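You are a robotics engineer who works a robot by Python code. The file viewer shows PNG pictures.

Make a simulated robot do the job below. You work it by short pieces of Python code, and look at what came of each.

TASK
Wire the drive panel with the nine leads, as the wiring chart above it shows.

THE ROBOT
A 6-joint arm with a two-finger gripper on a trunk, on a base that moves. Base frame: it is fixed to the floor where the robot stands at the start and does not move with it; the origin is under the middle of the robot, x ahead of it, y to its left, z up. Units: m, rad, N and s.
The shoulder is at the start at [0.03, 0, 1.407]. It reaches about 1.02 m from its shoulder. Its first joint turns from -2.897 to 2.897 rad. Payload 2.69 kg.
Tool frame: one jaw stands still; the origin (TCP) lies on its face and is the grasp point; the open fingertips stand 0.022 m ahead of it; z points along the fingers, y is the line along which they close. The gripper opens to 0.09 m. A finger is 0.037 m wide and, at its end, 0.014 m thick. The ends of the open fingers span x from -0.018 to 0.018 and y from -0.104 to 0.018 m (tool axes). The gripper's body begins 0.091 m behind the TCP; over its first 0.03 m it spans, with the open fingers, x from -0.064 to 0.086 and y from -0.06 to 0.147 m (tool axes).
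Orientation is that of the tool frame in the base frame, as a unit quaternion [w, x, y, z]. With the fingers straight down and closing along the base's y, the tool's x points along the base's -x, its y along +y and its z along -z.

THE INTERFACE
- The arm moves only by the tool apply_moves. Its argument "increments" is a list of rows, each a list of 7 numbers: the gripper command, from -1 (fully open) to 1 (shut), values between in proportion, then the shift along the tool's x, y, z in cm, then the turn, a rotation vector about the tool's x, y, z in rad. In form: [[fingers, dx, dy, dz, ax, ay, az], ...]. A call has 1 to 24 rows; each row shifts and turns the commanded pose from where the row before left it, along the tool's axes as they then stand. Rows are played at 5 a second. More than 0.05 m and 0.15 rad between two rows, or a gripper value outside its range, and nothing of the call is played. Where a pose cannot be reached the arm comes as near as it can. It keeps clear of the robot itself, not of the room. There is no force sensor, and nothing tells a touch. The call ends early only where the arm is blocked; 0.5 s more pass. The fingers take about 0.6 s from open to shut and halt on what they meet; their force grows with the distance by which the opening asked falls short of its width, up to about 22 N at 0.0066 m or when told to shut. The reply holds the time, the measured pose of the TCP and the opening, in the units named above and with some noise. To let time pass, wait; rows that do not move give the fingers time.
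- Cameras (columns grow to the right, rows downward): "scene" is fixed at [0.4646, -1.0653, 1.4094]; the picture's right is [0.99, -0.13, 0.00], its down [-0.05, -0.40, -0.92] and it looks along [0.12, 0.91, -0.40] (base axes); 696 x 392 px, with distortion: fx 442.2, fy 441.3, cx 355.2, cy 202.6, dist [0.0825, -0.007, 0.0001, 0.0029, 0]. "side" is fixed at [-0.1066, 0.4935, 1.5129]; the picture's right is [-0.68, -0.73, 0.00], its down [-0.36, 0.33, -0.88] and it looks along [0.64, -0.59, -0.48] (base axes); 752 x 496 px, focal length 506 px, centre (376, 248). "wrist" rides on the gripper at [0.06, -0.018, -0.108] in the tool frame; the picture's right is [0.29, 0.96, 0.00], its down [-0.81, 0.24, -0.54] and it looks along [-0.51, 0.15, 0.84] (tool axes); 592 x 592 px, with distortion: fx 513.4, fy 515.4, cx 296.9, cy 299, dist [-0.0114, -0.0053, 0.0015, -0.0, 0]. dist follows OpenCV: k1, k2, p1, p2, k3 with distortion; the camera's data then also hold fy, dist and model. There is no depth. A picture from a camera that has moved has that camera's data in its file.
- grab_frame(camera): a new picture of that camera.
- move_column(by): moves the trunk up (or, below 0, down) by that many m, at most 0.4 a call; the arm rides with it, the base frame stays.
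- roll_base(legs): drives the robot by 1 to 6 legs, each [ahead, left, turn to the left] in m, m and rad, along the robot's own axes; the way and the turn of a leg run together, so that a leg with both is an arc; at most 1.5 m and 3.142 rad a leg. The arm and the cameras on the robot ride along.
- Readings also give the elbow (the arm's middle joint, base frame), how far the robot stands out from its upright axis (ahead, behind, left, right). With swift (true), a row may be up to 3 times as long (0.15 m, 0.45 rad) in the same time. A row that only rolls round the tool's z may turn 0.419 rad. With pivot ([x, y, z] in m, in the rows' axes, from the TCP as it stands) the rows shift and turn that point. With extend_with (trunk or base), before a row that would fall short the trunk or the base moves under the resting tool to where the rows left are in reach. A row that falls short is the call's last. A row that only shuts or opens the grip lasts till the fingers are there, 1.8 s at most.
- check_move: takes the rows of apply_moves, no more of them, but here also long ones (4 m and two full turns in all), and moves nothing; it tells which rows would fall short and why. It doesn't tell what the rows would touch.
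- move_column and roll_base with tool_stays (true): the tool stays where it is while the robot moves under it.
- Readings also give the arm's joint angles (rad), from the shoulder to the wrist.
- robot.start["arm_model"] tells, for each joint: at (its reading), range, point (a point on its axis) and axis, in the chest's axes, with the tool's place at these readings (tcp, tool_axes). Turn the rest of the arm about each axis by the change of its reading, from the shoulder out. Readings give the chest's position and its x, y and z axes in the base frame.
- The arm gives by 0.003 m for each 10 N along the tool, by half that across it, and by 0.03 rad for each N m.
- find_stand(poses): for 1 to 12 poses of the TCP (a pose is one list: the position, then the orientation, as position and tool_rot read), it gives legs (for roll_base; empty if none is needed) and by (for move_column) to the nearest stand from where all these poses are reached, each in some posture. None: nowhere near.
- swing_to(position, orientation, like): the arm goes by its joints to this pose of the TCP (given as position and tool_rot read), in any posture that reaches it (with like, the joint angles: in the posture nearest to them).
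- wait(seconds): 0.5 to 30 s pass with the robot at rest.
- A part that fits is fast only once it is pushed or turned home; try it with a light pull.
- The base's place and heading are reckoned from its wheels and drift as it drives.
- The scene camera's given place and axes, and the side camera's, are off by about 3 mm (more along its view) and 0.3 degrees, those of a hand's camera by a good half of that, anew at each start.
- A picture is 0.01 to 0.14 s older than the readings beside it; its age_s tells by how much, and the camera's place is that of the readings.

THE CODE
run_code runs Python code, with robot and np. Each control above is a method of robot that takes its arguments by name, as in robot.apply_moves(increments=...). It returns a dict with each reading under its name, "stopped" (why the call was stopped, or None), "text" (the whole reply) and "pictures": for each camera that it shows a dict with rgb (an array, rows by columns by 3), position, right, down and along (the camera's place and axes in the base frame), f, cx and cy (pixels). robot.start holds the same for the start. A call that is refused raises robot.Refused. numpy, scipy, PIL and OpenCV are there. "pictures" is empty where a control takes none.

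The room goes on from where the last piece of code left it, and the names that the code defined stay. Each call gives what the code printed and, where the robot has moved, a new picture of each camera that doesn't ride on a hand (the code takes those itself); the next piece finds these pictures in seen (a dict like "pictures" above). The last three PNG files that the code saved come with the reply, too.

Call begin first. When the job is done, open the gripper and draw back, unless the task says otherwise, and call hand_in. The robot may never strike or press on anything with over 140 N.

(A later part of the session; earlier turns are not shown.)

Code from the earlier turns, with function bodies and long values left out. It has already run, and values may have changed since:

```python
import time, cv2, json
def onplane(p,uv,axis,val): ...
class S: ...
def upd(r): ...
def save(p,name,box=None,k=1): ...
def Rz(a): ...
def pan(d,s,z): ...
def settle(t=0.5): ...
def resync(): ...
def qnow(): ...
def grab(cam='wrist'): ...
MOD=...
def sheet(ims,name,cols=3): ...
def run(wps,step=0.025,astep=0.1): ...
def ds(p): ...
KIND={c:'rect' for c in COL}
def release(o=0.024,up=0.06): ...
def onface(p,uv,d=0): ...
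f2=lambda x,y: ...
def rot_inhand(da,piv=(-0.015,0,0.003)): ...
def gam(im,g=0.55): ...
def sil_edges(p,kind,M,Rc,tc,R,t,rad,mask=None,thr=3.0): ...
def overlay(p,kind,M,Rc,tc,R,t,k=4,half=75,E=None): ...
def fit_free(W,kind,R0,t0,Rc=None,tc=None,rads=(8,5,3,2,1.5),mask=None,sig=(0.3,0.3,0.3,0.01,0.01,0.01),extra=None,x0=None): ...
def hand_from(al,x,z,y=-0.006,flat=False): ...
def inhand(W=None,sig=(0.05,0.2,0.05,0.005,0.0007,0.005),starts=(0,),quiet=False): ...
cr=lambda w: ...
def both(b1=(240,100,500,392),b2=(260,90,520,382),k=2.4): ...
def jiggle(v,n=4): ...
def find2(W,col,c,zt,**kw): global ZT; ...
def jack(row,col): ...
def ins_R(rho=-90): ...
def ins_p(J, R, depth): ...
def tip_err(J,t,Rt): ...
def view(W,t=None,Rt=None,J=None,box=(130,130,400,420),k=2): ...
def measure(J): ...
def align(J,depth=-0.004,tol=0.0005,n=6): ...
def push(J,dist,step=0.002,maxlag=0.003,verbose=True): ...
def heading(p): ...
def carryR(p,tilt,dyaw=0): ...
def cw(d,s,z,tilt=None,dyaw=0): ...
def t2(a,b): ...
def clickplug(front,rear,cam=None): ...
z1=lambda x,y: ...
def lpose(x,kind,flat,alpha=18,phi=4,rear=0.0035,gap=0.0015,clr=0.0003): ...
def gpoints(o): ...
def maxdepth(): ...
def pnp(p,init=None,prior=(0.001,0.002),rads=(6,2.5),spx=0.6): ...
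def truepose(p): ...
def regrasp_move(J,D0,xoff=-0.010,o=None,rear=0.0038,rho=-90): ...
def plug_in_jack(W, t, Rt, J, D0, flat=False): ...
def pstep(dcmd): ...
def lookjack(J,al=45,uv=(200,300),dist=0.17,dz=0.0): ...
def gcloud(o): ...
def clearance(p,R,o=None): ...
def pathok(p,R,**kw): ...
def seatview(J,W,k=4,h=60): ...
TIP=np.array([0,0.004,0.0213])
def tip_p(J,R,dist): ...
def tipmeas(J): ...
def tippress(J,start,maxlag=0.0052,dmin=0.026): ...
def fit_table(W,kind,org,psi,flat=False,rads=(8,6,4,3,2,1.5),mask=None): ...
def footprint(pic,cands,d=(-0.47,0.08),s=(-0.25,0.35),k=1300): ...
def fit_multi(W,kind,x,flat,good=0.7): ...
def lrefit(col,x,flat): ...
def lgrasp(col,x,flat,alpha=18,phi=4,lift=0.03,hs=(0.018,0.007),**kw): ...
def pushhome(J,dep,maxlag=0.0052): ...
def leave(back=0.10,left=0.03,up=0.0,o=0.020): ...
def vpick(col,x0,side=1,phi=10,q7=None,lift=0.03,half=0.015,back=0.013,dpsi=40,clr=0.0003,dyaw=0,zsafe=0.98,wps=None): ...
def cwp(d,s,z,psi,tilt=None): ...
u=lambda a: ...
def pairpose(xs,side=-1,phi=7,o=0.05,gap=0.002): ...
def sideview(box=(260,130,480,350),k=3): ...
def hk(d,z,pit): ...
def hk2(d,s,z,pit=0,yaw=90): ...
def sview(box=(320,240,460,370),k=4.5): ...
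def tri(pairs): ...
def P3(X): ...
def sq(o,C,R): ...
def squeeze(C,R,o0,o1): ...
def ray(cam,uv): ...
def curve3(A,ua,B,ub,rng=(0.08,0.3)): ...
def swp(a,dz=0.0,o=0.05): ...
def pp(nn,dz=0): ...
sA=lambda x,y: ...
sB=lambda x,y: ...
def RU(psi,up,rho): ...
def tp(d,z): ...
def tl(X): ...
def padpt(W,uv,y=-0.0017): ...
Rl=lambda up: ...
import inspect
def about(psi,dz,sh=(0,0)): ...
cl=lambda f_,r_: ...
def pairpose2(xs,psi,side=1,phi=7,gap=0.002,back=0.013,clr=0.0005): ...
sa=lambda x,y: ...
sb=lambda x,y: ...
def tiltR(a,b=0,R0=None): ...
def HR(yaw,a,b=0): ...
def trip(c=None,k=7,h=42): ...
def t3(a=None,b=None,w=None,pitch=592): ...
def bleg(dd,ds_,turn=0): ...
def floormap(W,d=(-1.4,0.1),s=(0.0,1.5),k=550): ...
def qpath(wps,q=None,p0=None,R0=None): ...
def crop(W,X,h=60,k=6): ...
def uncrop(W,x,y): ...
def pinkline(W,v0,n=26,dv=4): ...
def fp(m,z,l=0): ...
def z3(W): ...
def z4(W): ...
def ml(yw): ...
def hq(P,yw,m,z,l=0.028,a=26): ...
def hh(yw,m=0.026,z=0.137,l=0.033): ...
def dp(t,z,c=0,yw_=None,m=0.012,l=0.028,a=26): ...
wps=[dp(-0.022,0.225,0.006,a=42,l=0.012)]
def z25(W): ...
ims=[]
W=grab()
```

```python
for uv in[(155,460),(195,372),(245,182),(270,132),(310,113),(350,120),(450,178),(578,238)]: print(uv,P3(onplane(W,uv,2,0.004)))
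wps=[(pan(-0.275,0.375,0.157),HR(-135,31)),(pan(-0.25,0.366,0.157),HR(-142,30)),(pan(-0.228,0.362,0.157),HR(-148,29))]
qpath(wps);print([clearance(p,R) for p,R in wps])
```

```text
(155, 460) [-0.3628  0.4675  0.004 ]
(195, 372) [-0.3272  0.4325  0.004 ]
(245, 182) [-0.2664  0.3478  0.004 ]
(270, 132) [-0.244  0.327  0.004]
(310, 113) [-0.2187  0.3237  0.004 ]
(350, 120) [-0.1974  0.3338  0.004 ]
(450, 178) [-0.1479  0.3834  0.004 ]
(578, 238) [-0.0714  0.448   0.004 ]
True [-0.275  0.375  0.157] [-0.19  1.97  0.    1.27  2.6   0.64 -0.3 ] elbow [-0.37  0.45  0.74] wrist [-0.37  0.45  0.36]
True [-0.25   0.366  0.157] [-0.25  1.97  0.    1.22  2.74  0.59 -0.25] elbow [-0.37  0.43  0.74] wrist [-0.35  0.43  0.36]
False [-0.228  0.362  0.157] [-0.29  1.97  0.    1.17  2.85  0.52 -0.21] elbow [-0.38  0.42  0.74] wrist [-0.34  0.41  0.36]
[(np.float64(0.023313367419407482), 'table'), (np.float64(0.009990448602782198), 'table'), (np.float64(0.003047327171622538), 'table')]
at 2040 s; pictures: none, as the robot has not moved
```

```python
for uv in[(380,50),(160,107),(520,8)]: print(uv,P3(onplane(W,uv,2,0.0)))
ims=[]
run([(pan(-0.283,0.378,0.156),HR(-131,31)),(pan(-0.266,0.372,0.157),HR(-134,30))],step=0.003,astep=0.03);settle();W=grab();ims.append(gam(W['rgb']))
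run([(pan(-0.275,0.39,0.18),HR(-131,32)),(pan(-0.265,0.405,0.22),HR(-128,35))],step=0.004,astep=0.03);settle();W=grab();ims.append(gam(W['rgb']))
run([(pan(-0.255,0.42,0.27),HR(-128,35))],step=0.005,astep=0.03);settle();W=grab();ims.append(gam(W['rgb']))
sheet(ims,'a.png')
```

```text
(380, 50) [-0.1639  0.3008  0.    ]
(160, 107) [-0.2942  0.2976  0.    ]
(520, 8) [-0.0623  0.2995  0.    ]
at 2055 s; pictures: scene, side, a.png
```

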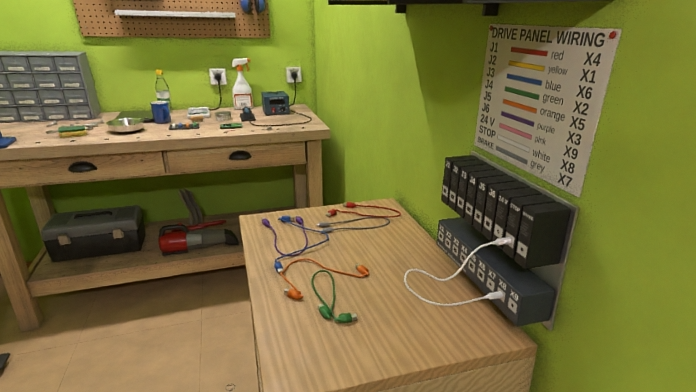

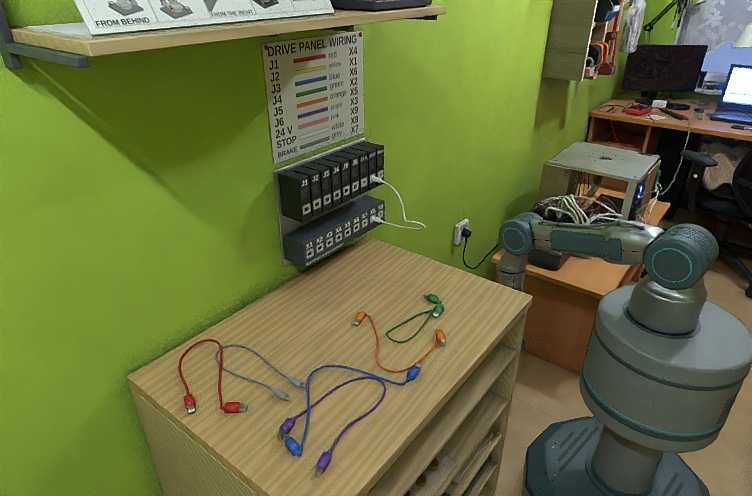

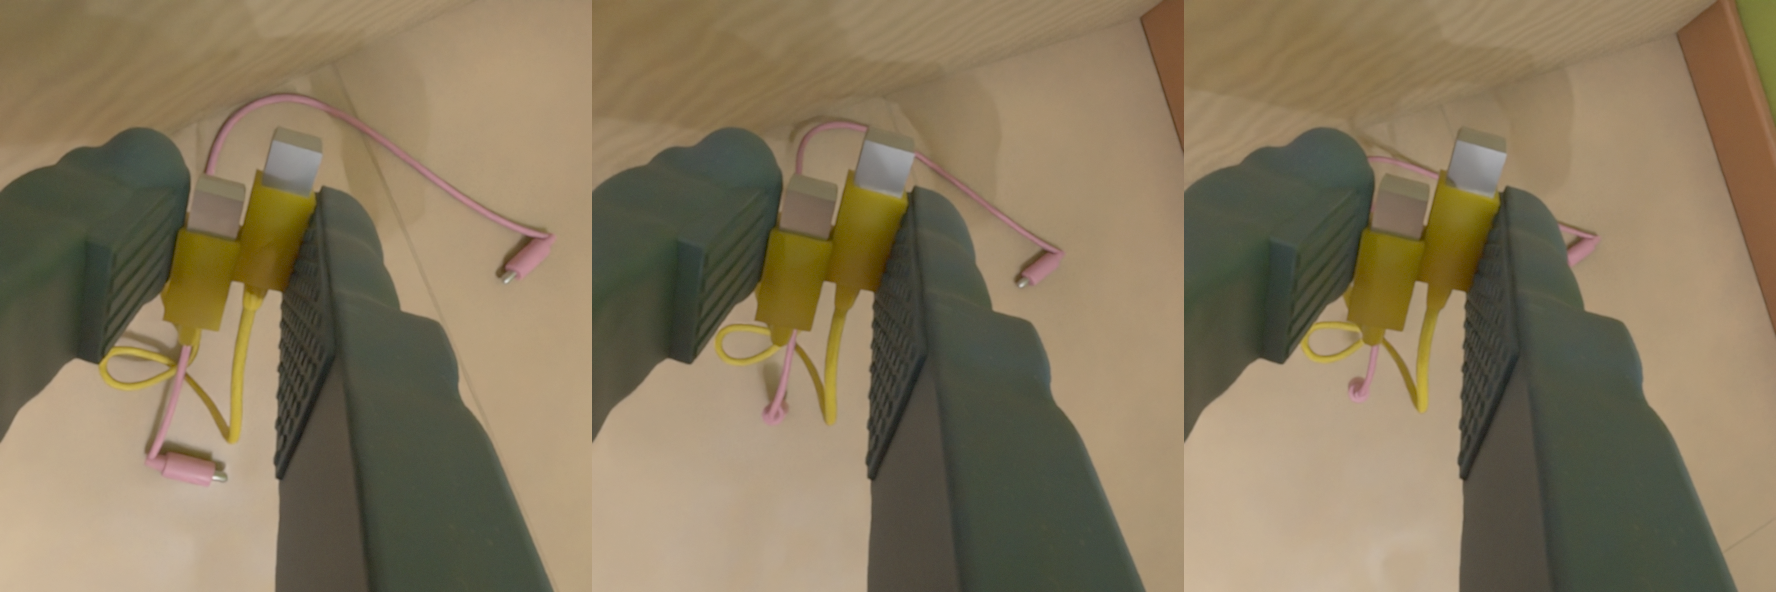

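```python
ims=[]
wps=[(pan(-0.22,0.44,0.36),HR(-128,35)),(pan(-0.18,0.455,0.46),HR(-128,35)),(pan(-0.15,0.46,0.55),HR(-128,35))]
qpath(wps)
for w in wps:
    run([w],step=0.007,astep=0.03);settle();W=grab();ims.append(gam(W['rgb']))
sheet(ims,'a.png')
```

```text
True [-0.22  0.44  0.36] [ 0.02  1.48  0.    1.73  2.23  0.66 -0.26] elbow [-0.33  0.54  0.93] wrist [-0.32  0.54  0.55]
True [-0.18   0.455  0.46 ] [ 0.04  1.24  0.    1.82  2.04  0.59 -0.06] elbow [-0.34  0.54  1.02] wrist [-0.28  0.56  0.65]
True [-0.15  0.46  0.55] [0.04 1.05 0.   1.87 1.82 0.53 0.21] elbow [-0.36  0.54  1.1 ] wrist [-0.25  0.56  0.74]
at 2071 s; pictures: scene, side, a.png
```

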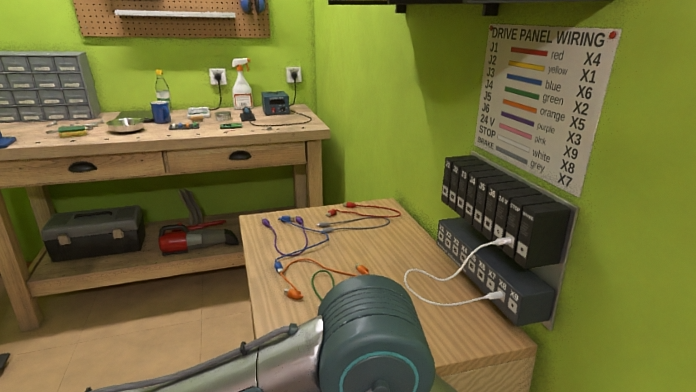

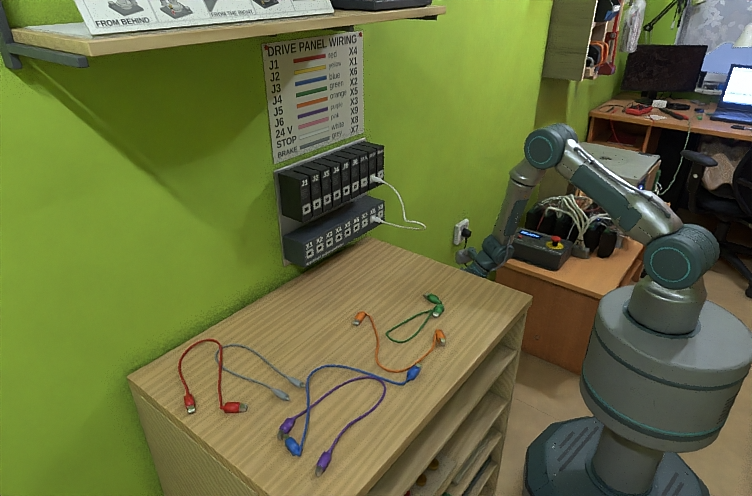

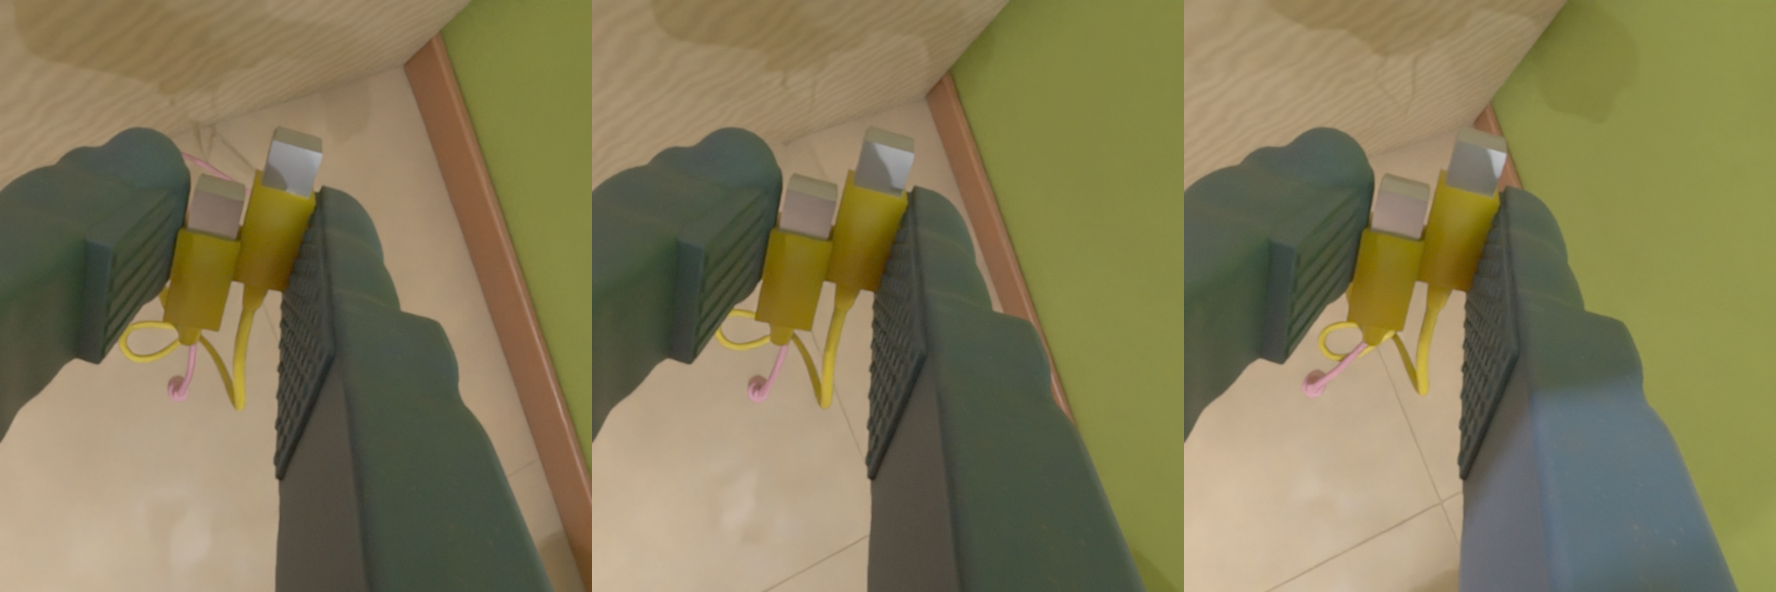

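```python
wps=[(pan(-0.22,0.47,0.65),HR(-126,35)),(pan(-0.30,0.47,0.85),HR(-122,33)),(pan(-0.35,0.46,1.1),HR(-118,32)),(pan(-0.36,0.45,1.39),HR(-115,32))]
w2=[(pan(-0.35,0.30,1.39),HR(-115,32)),(pan(-0.335,0.15,1.39),HR(-112,32))]
qpath(wps+w2);print([clearance(p,R) for p,R in wps+w2])
ims=[]
run(wps[:2],step=0.012,astep=0.03);W=grab();ims.append(gam(W['rgb']));sheet(ims,'a.png')
```

```text
True [-0.22  0.47  0.65] [0.1  0.76 0.   2.15 1.71 0.55 0.22] elbow [-0.43  0.54  1.2 ] wrist [-0.31  0.57  0.84]
True [-0.3   0.47  0.85] [0.15 0.17 0.   2.33 0.99 0.67 0.94] elbow [-0.62  0.5   1.32] wrist [-0.38  0.57  1.05]
True [-0.35  0.46  1.1 ] [ 0.17 -0.23  0.    2.    0.58  1.25  1.51] elbow [-0.78  0.45  1.34] wrist [-0.42  0.57  1.3 ]
True [-0.36  0.45  1.39] [ 0.15 -0.01  0.    0.95  0.61  1.97  1.93] elbow [-0.69  0.48  1.34] wrist [-0.43  0.56  1.59]
True [-0.35  0.3   1.39] [-0.33 -0.01  0.    0.95  0.43  1.78  2.28] elbow [-0.69  0.46  1.34] wrist [-0.42  0.41  1.59]
True [-0.335  0.15   1.39 ] [-0.7   0.22  0.    0.64  0.28  1.76  2.55] elbow [-0.62  0.4   1.32] wrist [-0.4   0.26  1.59]
[(np.float64(0.12349280641873367), 'table'), (np.float64(0.13541790770250572), 'table'), (np.float64(0.22251760882960878), 'shelf'), (np.float64(0.15112255280820466), 'shelf'), (np.float64(0.061012077683580836), 'shelf'), (np.float64(0.037758497534451735), 'shelf')]
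at 2080 s; pictures: scene, side, a.png
```

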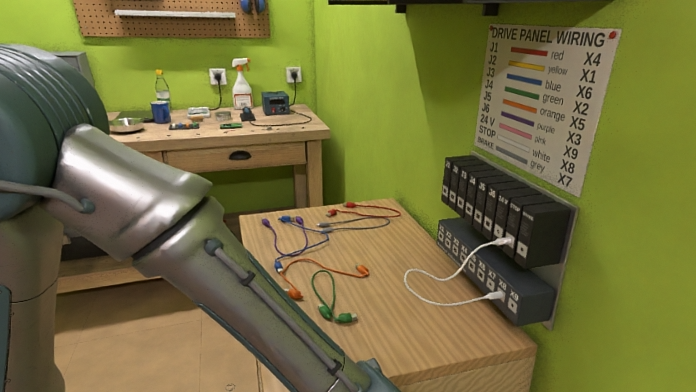

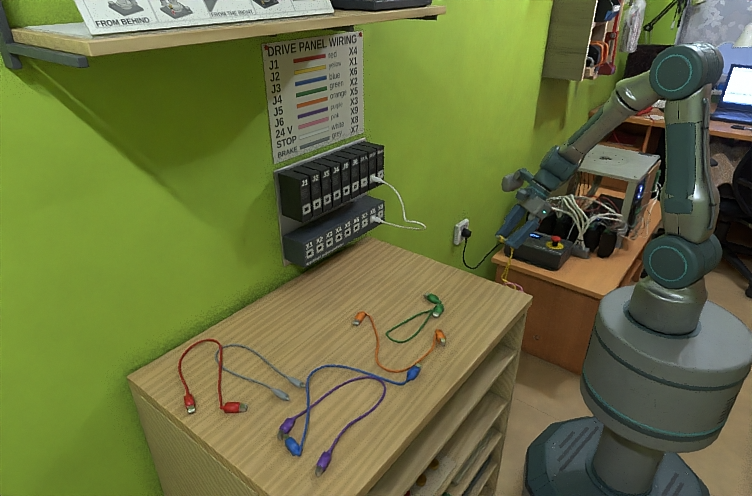

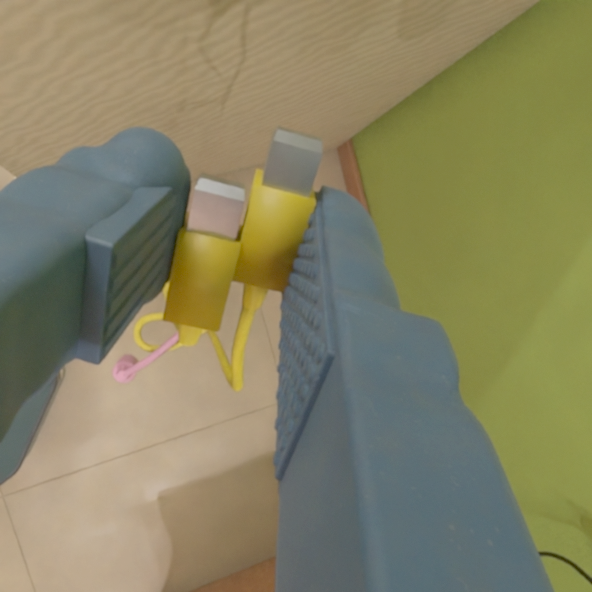

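```python
run([(pan(-0.35,0.46,1.1),HR(-120,32)),(pan(-0.35,0.43,1.38),HR(-118,32))],step=0.016,astep=0.03)
W=grab();a=sideview((180,60,460,392),1.8);b=sview((440,60,620,340),2.1);sheet([W['rgb'],a,b],'a.png')
```

```text
at 2091 s; pictures: scene, side, a.png
```

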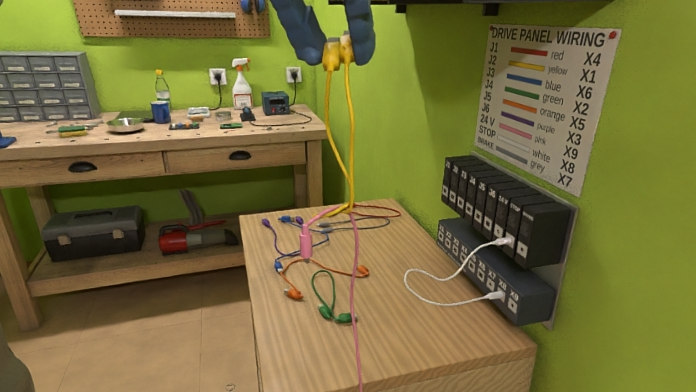

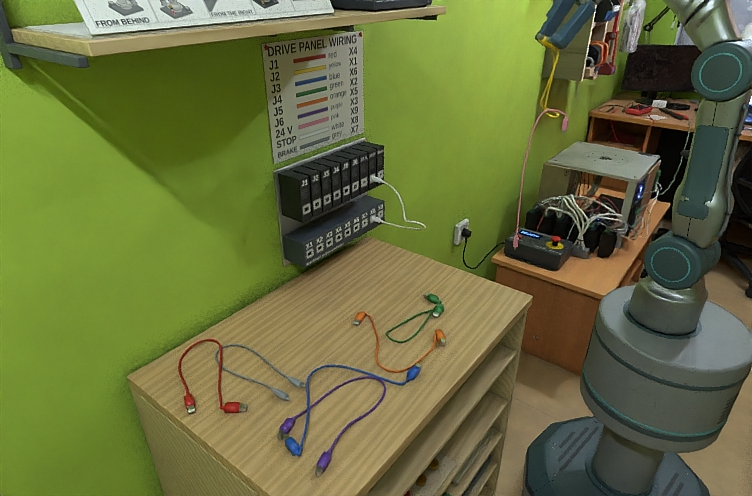

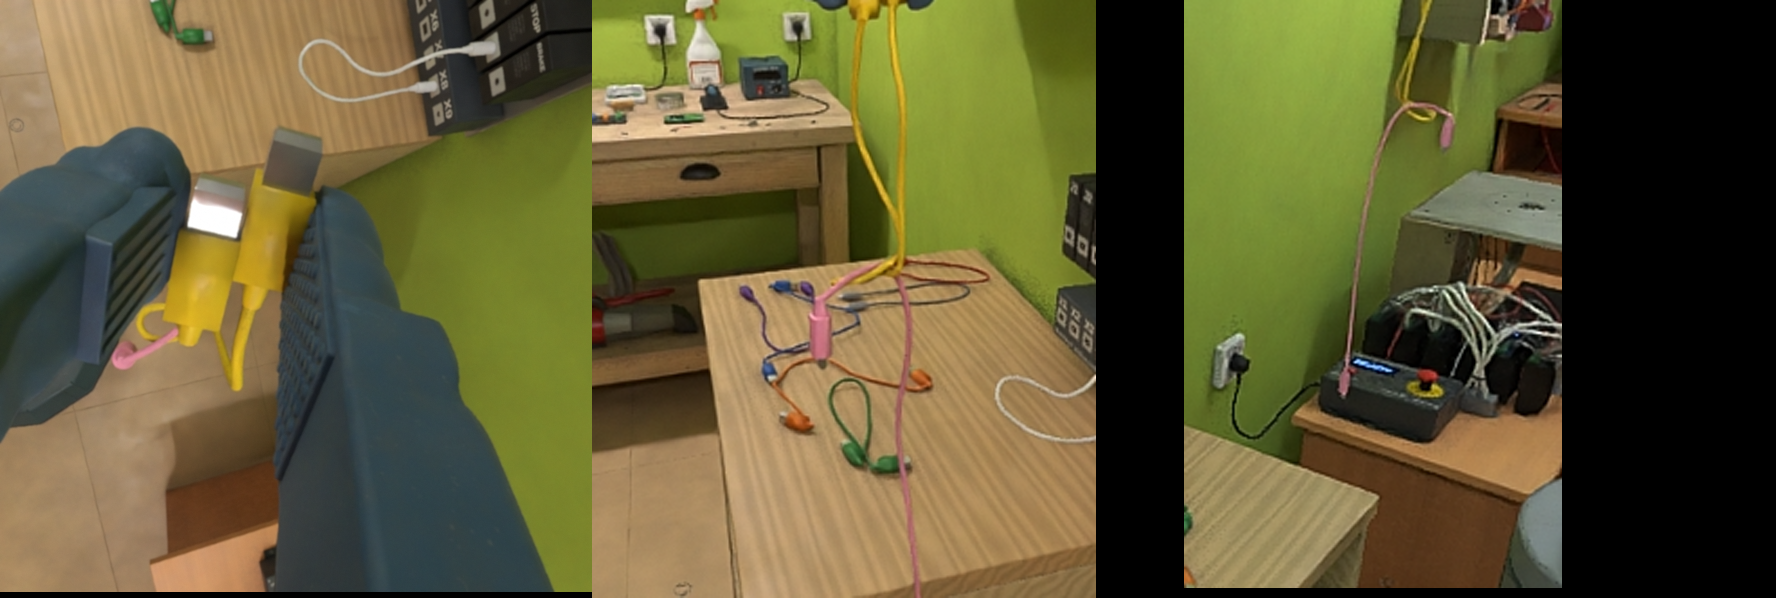

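```python
wps=[(pan(-0.345,0.30,1.385),HR(-116,32)),(pan(-0.325,0.17,1.38),HR(-114,32))]
qpath(wps);print([clearance(p,R) for p,R in wps])
run(wps,step=0.008,astep=0.03);settle();robot.wait(seconds=1.0)
a=sideview((220,60,460,392),1.8);b=sview((400,40,580,340),2.0);sheet([a,b],'a.png')
```

```text
True [-0.345  0.3    1.385] [-0.33 -0.    0.    0.96  0.42  1.76  2.29] elbow [-0.69  0.46  1.34] wrist [-0.41  0.41  1.59]
True [-0.325  0.17   1.38 ] [-0.65  0.18  0.    0.75  0.29  1.71  2.52] elbow [-0.63  0.41  1.32] wrist [-0.39  0.28  1.58]
[(np.float64(0.05842152409781132), 'shelf'), (np.float64(0.0317013306933156), 'shelf')]
at 2104 s; pictures: scene, side, a.png
```

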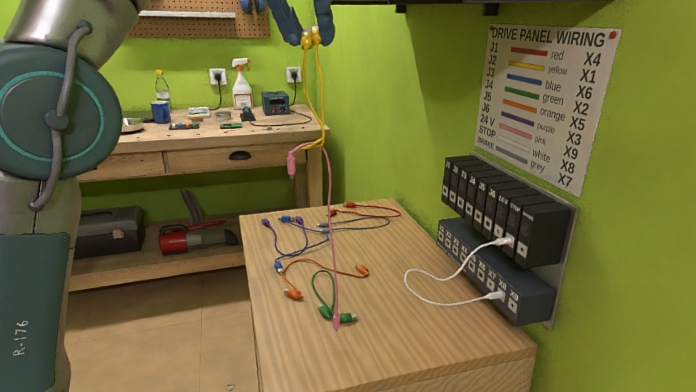

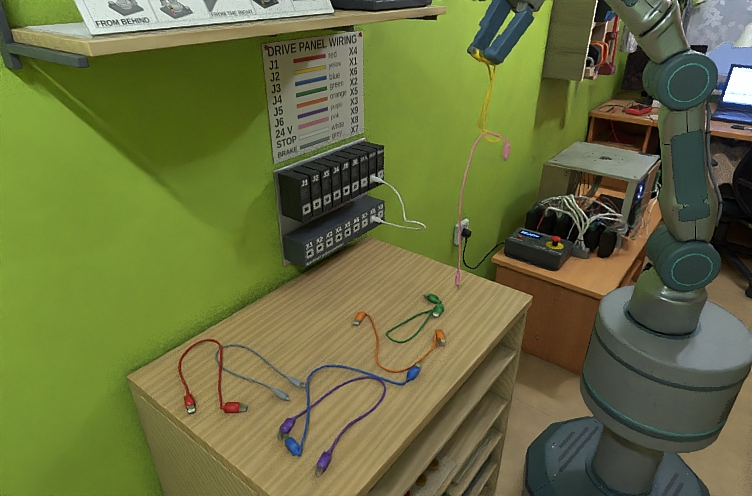

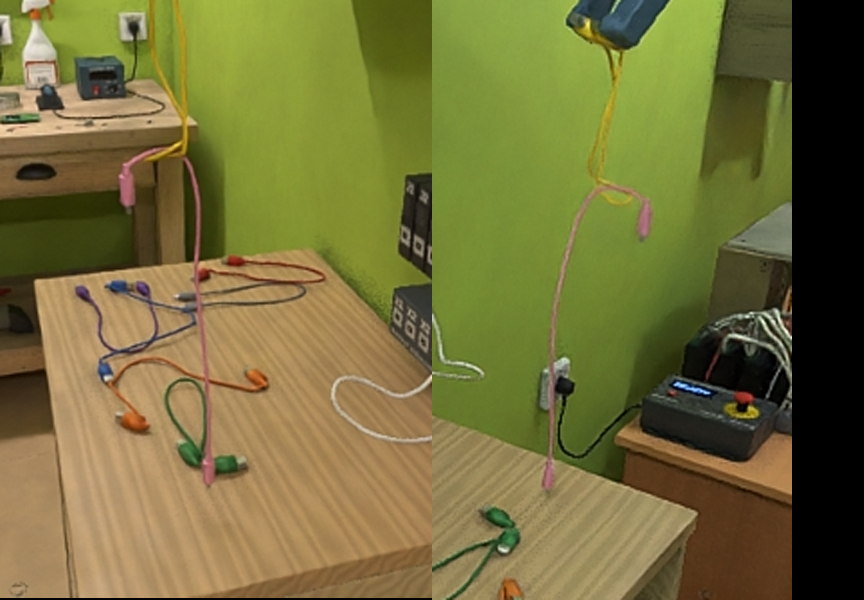

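```python
wps=[(pan(-0.32,0.16,1.33),HR(-114,32)),(pan(-0.29,0.13,1.26),HR(-114,32)),(pan(-0.21,0.09,1.19),HR(-114,32)),(pan(-0.17,0.01,1.11),HR(-110,32))]
qpath(wps);print([clearance(p,R) for p,R in wps])
run(wps,step=0.008,astep=0.03);settle()
a=sideview((240,130,480,370),2.5);b=sview((320,160,520,360),3);sheet([a,b],'a.png')
```

```text
True [-0.32  0.16  1.33] [-0.66  0.09  0.    1.03  0.28  1.52  2.47] elbow [-0.66  0.43  1.33] wrist [-0.38  0.27  1.53]
True [-0.29  0.13  1.26] [-0.69  0.11  0.    1.21  0.28  1.32  2.44] elbow [-0.66  0.42  1.33] wrist [-0.36  0.24  1.46]
True [-0.21  0.09  1.19] [-0.67  0.31  0.    1.14  0.29  1.2   2.39] elbow [-0.59  0.38  1.31] wrist [-0.28  0.2   1.39]
True [-0.17  0.01  1.11] [-0.74  0.51  0.    1.04  0.31  1.1   2.36] elbow [-0.54  0.33  1.27] wrist [-0.23  0.13  1.31]
[(np.float64(0.026701330693315622), 'shelf'), (np.float64(-0.00089428122709731), 'shelf'), (np.float64(0.04823685525922483), 'shelf'), (np.float64(0.030168455311095736), 'shelf')]
at 2118 s; pictures: scene, side, a.png
```

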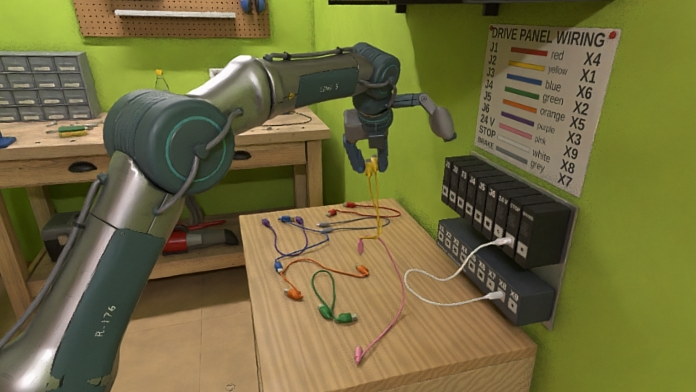

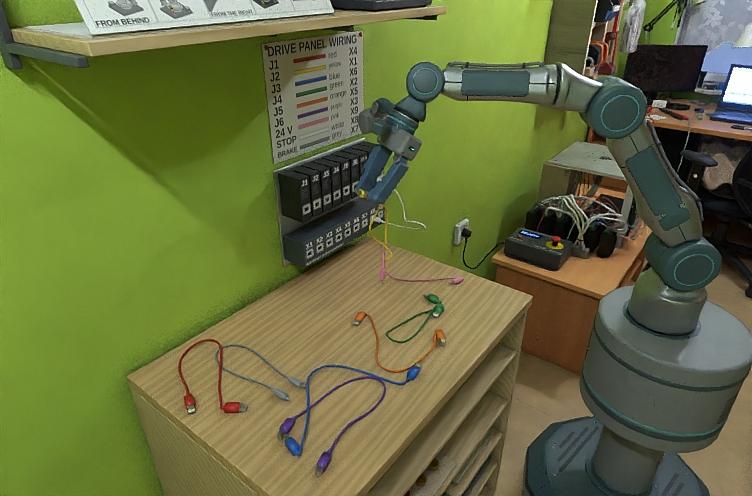

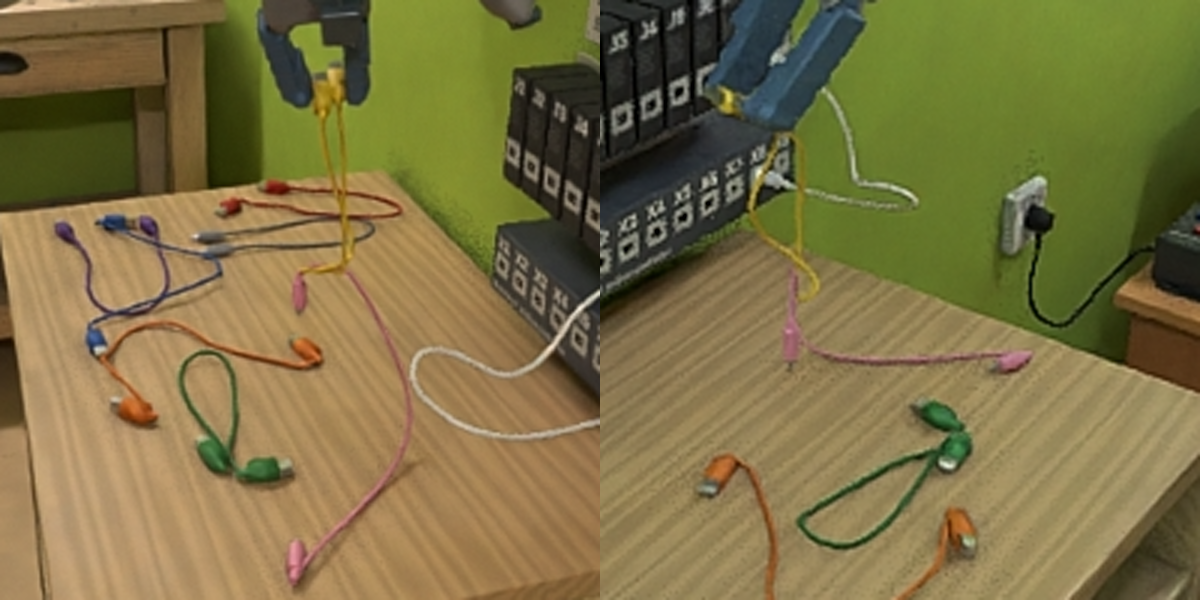

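```python
run([(pan(-0.14,-0.01,1.11),HR(-110,32))],step=0.006)
r=upd(robot.roll_base(legs=[bleg(-0.03,-0.13)]));resync();print(r['stopped'],ds(np.r_[r['robot x, y, heading'][:2],0]),P3(S.cp))
a=sideview((240,130,480,370),2.5);b=sview((300,180,500,380),3);sheet([a,b],'a.png')
```

```text
None [-0.7926  0.3382] [-0.1741 -0.1388  1.1113]
at 2129 s; pictures: scene, side, a.png
```

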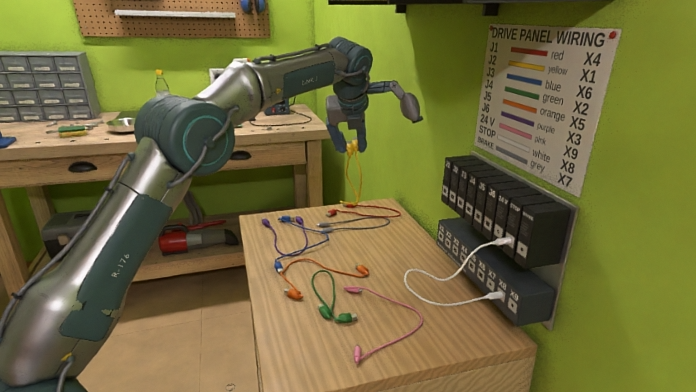

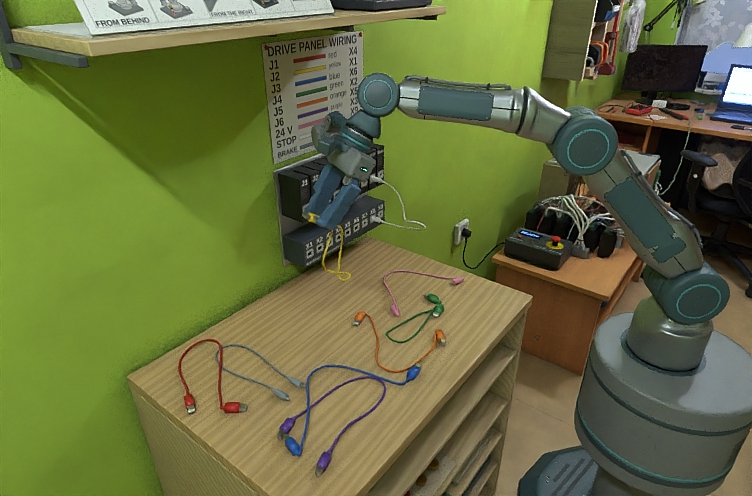

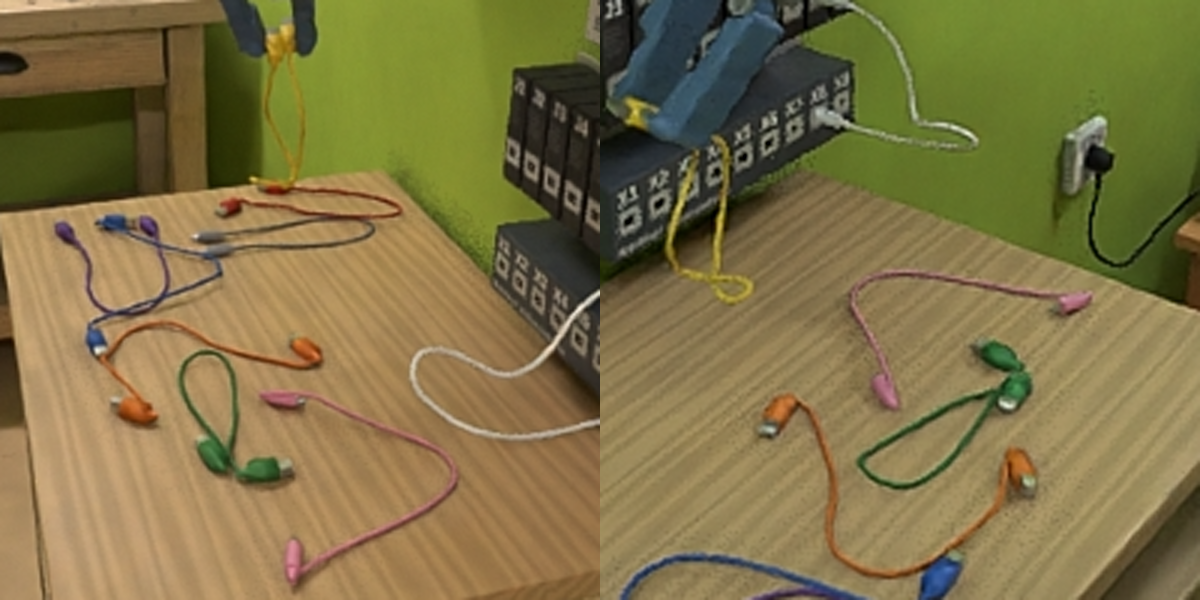

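```python
run([(pan(-0.25,-0.05,1.12),HR(-110,20)),(pan(-0.33,0.25,1.12),HR(-110,10))],step=0.025);settle()
b0=ds(np.r_[S.last['robot x, y, heading'][:2],0]);tgt=ds(np.zeros(3));print(b0,tgt)
r=upd(robot.roll_base(legs=[bleg(-0.03,-0.1),bleg(0,tgt[1]-b0[1]+0.1)]));resync();print(r['stopped'],r['robot x, y, heading'])
x_,y_,h_=r['robot x, y, heading'];v=Rz(-h_)@np.array([-x_,-y_,0])
r=upd(robot.roll_base(legs=[[float(v[0])-0.005,float(v[1]),-h_]]));resync();print(r['stopped'],r['robot x, y, heading'],P3(S.cp))
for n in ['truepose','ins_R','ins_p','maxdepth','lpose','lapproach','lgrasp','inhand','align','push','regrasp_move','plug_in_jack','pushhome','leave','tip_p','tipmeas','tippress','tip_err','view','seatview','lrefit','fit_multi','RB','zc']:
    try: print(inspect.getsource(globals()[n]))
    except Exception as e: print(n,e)
```

```text
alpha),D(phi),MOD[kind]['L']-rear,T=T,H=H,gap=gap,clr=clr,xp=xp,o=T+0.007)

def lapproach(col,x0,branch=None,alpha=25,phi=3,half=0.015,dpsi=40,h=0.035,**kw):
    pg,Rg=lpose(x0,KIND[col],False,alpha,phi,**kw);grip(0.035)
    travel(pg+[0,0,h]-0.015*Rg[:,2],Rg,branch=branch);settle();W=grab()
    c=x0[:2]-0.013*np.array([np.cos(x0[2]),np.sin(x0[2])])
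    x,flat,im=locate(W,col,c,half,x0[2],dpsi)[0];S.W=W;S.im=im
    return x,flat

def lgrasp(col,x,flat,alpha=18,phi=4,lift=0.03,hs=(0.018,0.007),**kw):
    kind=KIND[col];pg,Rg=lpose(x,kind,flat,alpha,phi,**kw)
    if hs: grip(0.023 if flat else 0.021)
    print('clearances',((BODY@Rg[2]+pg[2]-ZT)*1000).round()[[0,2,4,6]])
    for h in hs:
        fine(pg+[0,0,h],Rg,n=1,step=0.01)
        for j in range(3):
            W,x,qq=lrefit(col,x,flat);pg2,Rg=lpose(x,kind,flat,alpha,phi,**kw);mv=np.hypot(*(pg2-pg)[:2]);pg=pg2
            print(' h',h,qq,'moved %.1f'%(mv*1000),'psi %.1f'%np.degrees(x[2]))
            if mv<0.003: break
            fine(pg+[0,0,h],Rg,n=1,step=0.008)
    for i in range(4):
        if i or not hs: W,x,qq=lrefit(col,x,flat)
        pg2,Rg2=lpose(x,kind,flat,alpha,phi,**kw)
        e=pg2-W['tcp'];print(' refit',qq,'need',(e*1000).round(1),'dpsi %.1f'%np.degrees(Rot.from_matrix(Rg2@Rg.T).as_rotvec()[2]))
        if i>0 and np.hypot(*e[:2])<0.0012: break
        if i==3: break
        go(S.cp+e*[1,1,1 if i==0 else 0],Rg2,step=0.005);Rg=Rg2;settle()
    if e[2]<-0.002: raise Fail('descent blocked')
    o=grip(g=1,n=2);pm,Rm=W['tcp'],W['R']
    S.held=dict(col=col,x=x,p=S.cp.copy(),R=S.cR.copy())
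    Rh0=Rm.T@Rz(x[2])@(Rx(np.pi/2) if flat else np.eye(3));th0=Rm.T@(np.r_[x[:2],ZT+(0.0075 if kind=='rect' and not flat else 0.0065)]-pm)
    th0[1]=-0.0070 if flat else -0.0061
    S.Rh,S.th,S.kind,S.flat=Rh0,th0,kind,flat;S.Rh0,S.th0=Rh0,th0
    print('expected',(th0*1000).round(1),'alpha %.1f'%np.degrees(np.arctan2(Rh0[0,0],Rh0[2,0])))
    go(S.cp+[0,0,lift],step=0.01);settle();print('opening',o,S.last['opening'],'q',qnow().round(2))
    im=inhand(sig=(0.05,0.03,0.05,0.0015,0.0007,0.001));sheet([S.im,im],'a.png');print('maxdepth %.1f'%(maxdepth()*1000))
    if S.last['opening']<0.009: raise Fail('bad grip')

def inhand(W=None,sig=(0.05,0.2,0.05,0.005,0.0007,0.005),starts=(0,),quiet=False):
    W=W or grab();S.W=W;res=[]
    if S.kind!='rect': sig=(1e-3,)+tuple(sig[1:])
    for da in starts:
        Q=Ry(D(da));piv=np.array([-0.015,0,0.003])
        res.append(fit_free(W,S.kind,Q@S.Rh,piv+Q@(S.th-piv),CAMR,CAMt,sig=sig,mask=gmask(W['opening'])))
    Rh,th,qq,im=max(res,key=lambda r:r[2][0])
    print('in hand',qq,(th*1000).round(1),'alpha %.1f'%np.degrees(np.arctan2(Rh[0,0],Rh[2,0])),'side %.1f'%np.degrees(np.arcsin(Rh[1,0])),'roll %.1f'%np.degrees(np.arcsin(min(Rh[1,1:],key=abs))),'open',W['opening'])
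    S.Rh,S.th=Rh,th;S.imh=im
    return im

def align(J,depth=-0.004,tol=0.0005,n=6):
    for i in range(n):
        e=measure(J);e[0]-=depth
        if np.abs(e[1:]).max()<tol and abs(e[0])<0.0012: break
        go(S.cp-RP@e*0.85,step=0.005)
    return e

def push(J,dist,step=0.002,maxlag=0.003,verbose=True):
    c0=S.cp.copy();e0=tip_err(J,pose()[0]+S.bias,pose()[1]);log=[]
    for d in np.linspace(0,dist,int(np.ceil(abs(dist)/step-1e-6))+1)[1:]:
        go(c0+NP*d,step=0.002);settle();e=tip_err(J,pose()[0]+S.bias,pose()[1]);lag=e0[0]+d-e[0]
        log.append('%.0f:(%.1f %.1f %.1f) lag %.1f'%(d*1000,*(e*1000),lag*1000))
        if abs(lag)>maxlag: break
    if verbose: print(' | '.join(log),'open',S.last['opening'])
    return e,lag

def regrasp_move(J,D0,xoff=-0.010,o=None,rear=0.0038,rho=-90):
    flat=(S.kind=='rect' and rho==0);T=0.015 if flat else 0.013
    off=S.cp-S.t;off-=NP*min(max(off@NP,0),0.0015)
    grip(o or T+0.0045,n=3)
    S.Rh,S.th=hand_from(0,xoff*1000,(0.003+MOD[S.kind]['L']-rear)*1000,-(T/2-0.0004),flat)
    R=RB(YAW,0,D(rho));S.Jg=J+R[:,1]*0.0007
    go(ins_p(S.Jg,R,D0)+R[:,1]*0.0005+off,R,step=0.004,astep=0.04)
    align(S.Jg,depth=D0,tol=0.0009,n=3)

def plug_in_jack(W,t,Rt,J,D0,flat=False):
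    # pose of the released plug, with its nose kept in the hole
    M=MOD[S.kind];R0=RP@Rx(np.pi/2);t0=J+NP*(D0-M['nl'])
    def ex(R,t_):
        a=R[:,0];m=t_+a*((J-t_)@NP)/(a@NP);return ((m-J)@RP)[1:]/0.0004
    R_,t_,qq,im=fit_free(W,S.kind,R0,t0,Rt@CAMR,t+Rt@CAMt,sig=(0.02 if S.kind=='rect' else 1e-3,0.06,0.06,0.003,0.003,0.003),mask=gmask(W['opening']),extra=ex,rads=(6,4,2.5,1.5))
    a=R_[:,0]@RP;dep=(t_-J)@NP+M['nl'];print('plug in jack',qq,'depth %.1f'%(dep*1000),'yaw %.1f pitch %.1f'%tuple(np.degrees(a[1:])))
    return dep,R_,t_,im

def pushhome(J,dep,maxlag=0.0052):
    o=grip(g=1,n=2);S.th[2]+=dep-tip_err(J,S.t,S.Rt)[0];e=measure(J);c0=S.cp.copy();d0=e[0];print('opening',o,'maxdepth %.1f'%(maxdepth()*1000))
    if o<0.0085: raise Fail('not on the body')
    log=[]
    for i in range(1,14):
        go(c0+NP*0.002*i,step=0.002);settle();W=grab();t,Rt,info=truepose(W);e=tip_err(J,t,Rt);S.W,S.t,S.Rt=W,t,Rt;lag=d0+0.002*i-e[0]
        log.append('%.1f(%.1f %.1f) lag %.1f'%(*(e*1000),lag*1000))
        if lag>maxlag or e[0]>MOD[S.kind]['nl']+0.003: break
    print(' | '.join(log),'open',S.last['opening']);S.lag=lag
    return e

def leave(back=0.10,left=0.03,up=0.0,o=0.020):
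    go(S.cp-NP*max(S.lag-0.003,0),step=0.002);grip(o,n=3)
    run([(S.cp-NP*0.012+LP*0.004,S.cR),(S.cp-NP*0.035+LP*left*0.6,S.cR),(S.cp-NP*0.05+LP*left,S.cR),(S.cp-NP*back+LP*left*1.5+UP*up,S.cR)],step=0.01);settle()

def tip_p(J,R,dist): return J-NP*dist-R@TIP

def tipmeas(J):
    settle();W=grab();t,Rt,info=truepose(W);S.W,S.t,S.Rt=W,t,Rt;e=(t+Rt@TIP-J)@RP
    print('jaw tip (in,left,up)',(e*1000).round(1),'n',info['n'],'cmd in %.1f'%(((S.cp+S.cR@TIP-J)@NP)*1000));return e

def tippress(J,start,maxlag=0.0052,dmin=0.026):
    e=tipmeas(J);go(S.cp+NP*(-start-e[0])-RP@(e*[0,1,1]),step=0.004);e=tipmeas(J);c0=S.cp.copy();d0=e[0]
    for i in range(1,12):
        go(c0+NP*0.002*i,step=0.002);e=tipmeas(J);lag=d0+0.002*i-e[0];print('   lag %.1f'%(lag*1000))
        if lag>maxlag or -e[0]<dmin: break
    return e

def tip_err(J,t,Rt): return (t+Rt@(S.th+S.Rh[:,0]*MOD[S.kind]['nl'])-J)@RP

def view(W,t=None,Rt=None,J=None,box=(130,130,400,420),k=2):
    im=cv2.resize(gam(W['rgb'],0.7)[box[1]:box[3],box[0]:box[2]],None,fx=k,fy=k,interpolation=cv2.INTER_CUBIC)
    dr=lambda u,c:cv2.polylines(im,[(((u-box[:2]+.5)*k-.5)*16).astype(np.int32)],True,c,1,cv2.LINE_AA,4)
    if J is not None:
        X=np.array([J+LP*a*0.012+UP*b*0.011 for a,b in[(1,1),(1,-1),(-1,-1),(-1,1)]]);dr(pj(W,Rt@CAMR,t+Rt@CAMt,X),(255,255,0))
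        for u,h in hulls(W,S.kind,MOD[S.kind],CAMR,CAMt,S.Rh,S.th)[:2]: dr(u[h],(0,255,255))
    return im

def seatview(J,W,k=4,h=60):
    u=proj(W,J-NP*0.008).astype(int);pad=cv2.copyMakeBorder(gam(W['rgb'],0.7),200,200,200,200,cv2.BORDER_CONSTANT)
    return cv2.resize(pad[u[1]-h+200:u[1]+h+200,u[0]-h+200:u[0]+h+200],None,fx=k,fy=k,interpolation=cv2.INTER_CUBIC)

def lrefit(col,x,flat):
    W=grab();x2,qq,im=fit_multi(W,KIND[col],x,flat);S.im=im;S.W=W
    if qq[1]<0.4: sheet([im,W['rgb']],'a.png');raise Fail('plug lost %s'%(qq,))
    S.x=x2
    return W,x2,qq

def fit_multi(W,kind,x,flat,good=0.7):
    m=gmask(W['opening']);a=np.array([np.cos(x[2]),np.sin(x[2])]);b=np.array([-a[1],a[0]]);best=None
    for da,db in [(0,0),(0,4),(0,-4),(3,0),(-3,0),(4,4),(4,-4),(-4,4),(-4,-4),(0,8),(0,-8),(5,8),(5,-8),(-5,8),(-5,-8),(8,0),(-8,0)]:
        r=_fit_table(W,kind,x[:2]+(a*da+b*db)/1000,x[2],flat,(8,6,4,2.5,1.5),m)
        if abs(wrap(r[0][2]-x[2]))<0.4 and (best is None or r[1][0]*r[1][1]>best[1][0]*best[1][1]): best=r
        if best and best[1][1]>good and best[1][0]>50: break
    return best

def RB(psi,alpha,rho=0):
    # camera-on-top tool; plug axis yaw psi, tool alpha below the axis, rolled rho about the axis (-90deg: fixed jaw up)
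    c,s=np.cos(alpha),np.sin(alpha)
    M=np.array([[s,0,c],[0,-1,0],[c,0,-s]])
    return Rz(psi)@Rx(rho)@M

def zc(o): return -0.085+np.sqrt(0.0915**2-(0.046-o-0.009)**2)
at 2160 s; pictures: scene, side
```

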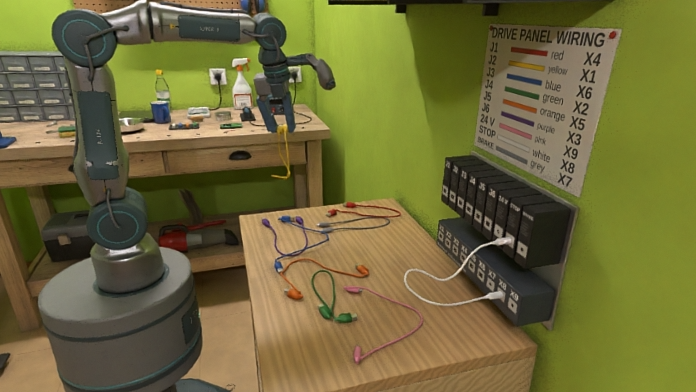

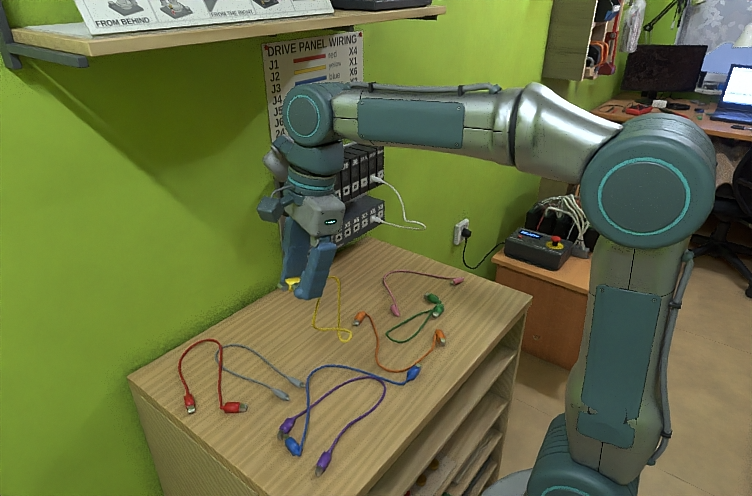

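```python
print(S.last['robot x, y, heading'],P3(S.cp),qnow())
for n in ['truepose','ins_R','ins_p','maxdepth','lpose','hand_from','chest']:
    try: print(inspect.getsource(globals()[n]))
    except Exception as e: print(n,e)
print(MOD,KIND,TIP)
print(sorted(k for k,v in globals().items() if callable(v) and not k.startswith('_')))
```

```text
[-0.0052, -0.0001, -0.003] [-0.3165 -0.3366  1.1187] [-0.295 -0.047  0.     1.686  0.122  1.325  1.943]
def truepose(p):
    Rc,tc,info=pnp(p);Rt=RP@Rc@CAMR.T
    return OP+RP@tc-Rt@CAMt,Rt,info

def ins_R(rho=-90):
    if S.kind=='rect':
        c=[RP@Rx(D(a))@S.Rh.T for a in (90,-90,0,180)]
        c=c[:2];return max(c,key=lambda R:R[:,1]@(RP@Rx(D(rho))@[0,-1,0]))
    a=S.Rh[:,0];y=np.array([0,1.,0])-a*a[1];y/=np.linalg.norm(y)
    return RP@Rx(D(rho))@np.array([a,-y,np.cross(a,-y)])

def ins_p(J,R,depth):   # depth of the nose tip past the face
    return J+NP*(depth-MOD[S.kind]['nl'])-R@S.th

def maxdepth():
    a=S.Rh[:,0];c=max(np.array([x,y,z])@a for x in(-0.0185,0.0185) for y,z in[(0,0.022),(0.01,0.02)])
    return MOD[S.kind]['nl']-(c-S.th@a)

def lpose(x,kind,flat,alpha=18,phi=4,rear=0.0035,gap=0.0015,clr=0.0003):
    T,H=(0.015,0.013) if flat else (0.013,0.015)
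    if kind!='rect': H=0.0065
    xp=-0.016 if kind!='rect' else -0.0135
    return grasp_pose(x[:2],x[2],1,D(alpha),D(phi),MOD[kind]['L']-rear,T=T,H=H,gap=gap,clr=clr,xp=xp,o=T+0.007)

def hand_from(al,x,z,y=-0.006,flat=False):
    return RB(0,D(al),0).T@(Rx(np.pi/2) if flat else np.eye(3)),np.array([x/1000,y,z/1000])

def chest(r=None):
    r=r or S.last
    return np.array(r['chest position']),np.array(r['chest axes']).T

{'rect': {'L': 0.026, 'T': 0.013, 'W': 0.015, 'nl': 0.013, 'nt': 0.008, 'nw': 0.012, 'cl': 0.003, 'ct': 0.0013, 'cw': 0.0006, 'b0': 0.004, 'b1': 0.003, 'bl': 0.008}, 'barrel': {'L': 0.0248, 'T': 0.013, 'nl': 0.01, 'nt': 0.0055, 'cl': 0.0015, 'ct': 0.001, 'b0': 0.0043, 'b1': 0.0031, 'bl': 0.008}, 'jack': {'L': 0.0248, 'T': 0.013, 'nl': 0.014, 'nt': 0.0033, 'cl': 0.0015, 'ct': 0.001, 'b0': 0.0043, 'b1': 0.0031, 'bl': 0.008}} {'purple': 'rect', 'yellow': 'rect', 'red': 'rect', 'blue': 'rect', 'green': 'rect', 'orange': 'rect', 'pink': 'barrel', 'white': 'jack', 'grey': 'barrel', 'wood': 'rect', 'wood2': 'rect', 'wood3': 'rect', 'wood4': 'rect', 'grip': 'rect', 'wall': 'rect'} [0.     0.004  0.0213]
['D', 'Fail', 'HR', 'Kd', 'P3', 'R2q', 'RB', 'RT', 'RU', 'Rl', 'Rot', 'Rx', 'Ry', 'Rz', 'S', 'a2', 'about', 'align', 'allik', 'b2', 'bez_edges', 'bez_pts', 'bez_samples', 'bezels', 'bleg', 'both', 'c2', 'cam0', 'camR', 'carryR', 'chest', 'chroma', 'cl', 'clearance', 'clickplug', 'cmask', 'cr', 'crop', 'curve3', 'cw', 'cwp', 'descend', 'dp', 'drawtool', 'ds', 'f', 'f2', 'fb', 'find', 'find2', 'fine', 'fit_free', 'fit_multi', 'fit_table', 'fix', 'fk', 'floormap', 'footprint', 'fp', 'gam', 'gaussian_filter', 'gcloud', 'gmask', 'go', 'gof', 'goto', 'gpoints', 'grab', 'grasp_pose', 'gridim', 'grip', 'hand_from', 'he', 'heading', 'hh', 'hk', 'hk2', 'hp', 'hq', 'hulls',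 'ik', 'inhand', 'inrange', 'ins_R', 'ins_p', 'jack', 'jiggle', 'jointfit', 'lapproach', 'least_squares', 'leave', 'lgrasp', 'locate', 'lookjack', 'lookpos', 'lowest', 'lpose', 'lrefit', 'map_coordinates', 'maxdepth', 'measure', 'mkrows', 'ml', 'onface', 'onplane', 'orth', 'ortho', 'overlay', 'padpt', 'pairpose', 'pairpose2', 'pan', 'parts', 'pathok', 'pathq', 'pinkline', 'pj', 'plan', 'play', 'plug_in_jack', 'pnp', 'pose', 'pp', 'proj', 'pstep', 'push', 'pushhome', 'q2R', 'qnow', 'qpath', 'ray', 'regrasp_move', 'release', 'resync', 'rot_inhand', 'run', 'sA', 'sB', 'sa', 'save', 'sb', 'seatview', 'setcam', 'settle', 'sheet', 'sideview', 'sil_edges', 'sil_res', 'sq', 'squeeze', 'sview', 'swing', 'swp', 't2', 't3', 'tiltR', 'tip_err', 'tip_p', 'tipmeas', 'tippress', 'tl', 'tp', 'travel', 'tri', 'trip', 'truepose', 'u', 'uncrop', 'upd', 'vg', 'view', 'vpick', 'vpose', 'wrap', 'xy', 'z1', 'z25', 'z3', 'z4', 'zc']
at 2160 s; pictures: none, as the robot has not moved
```

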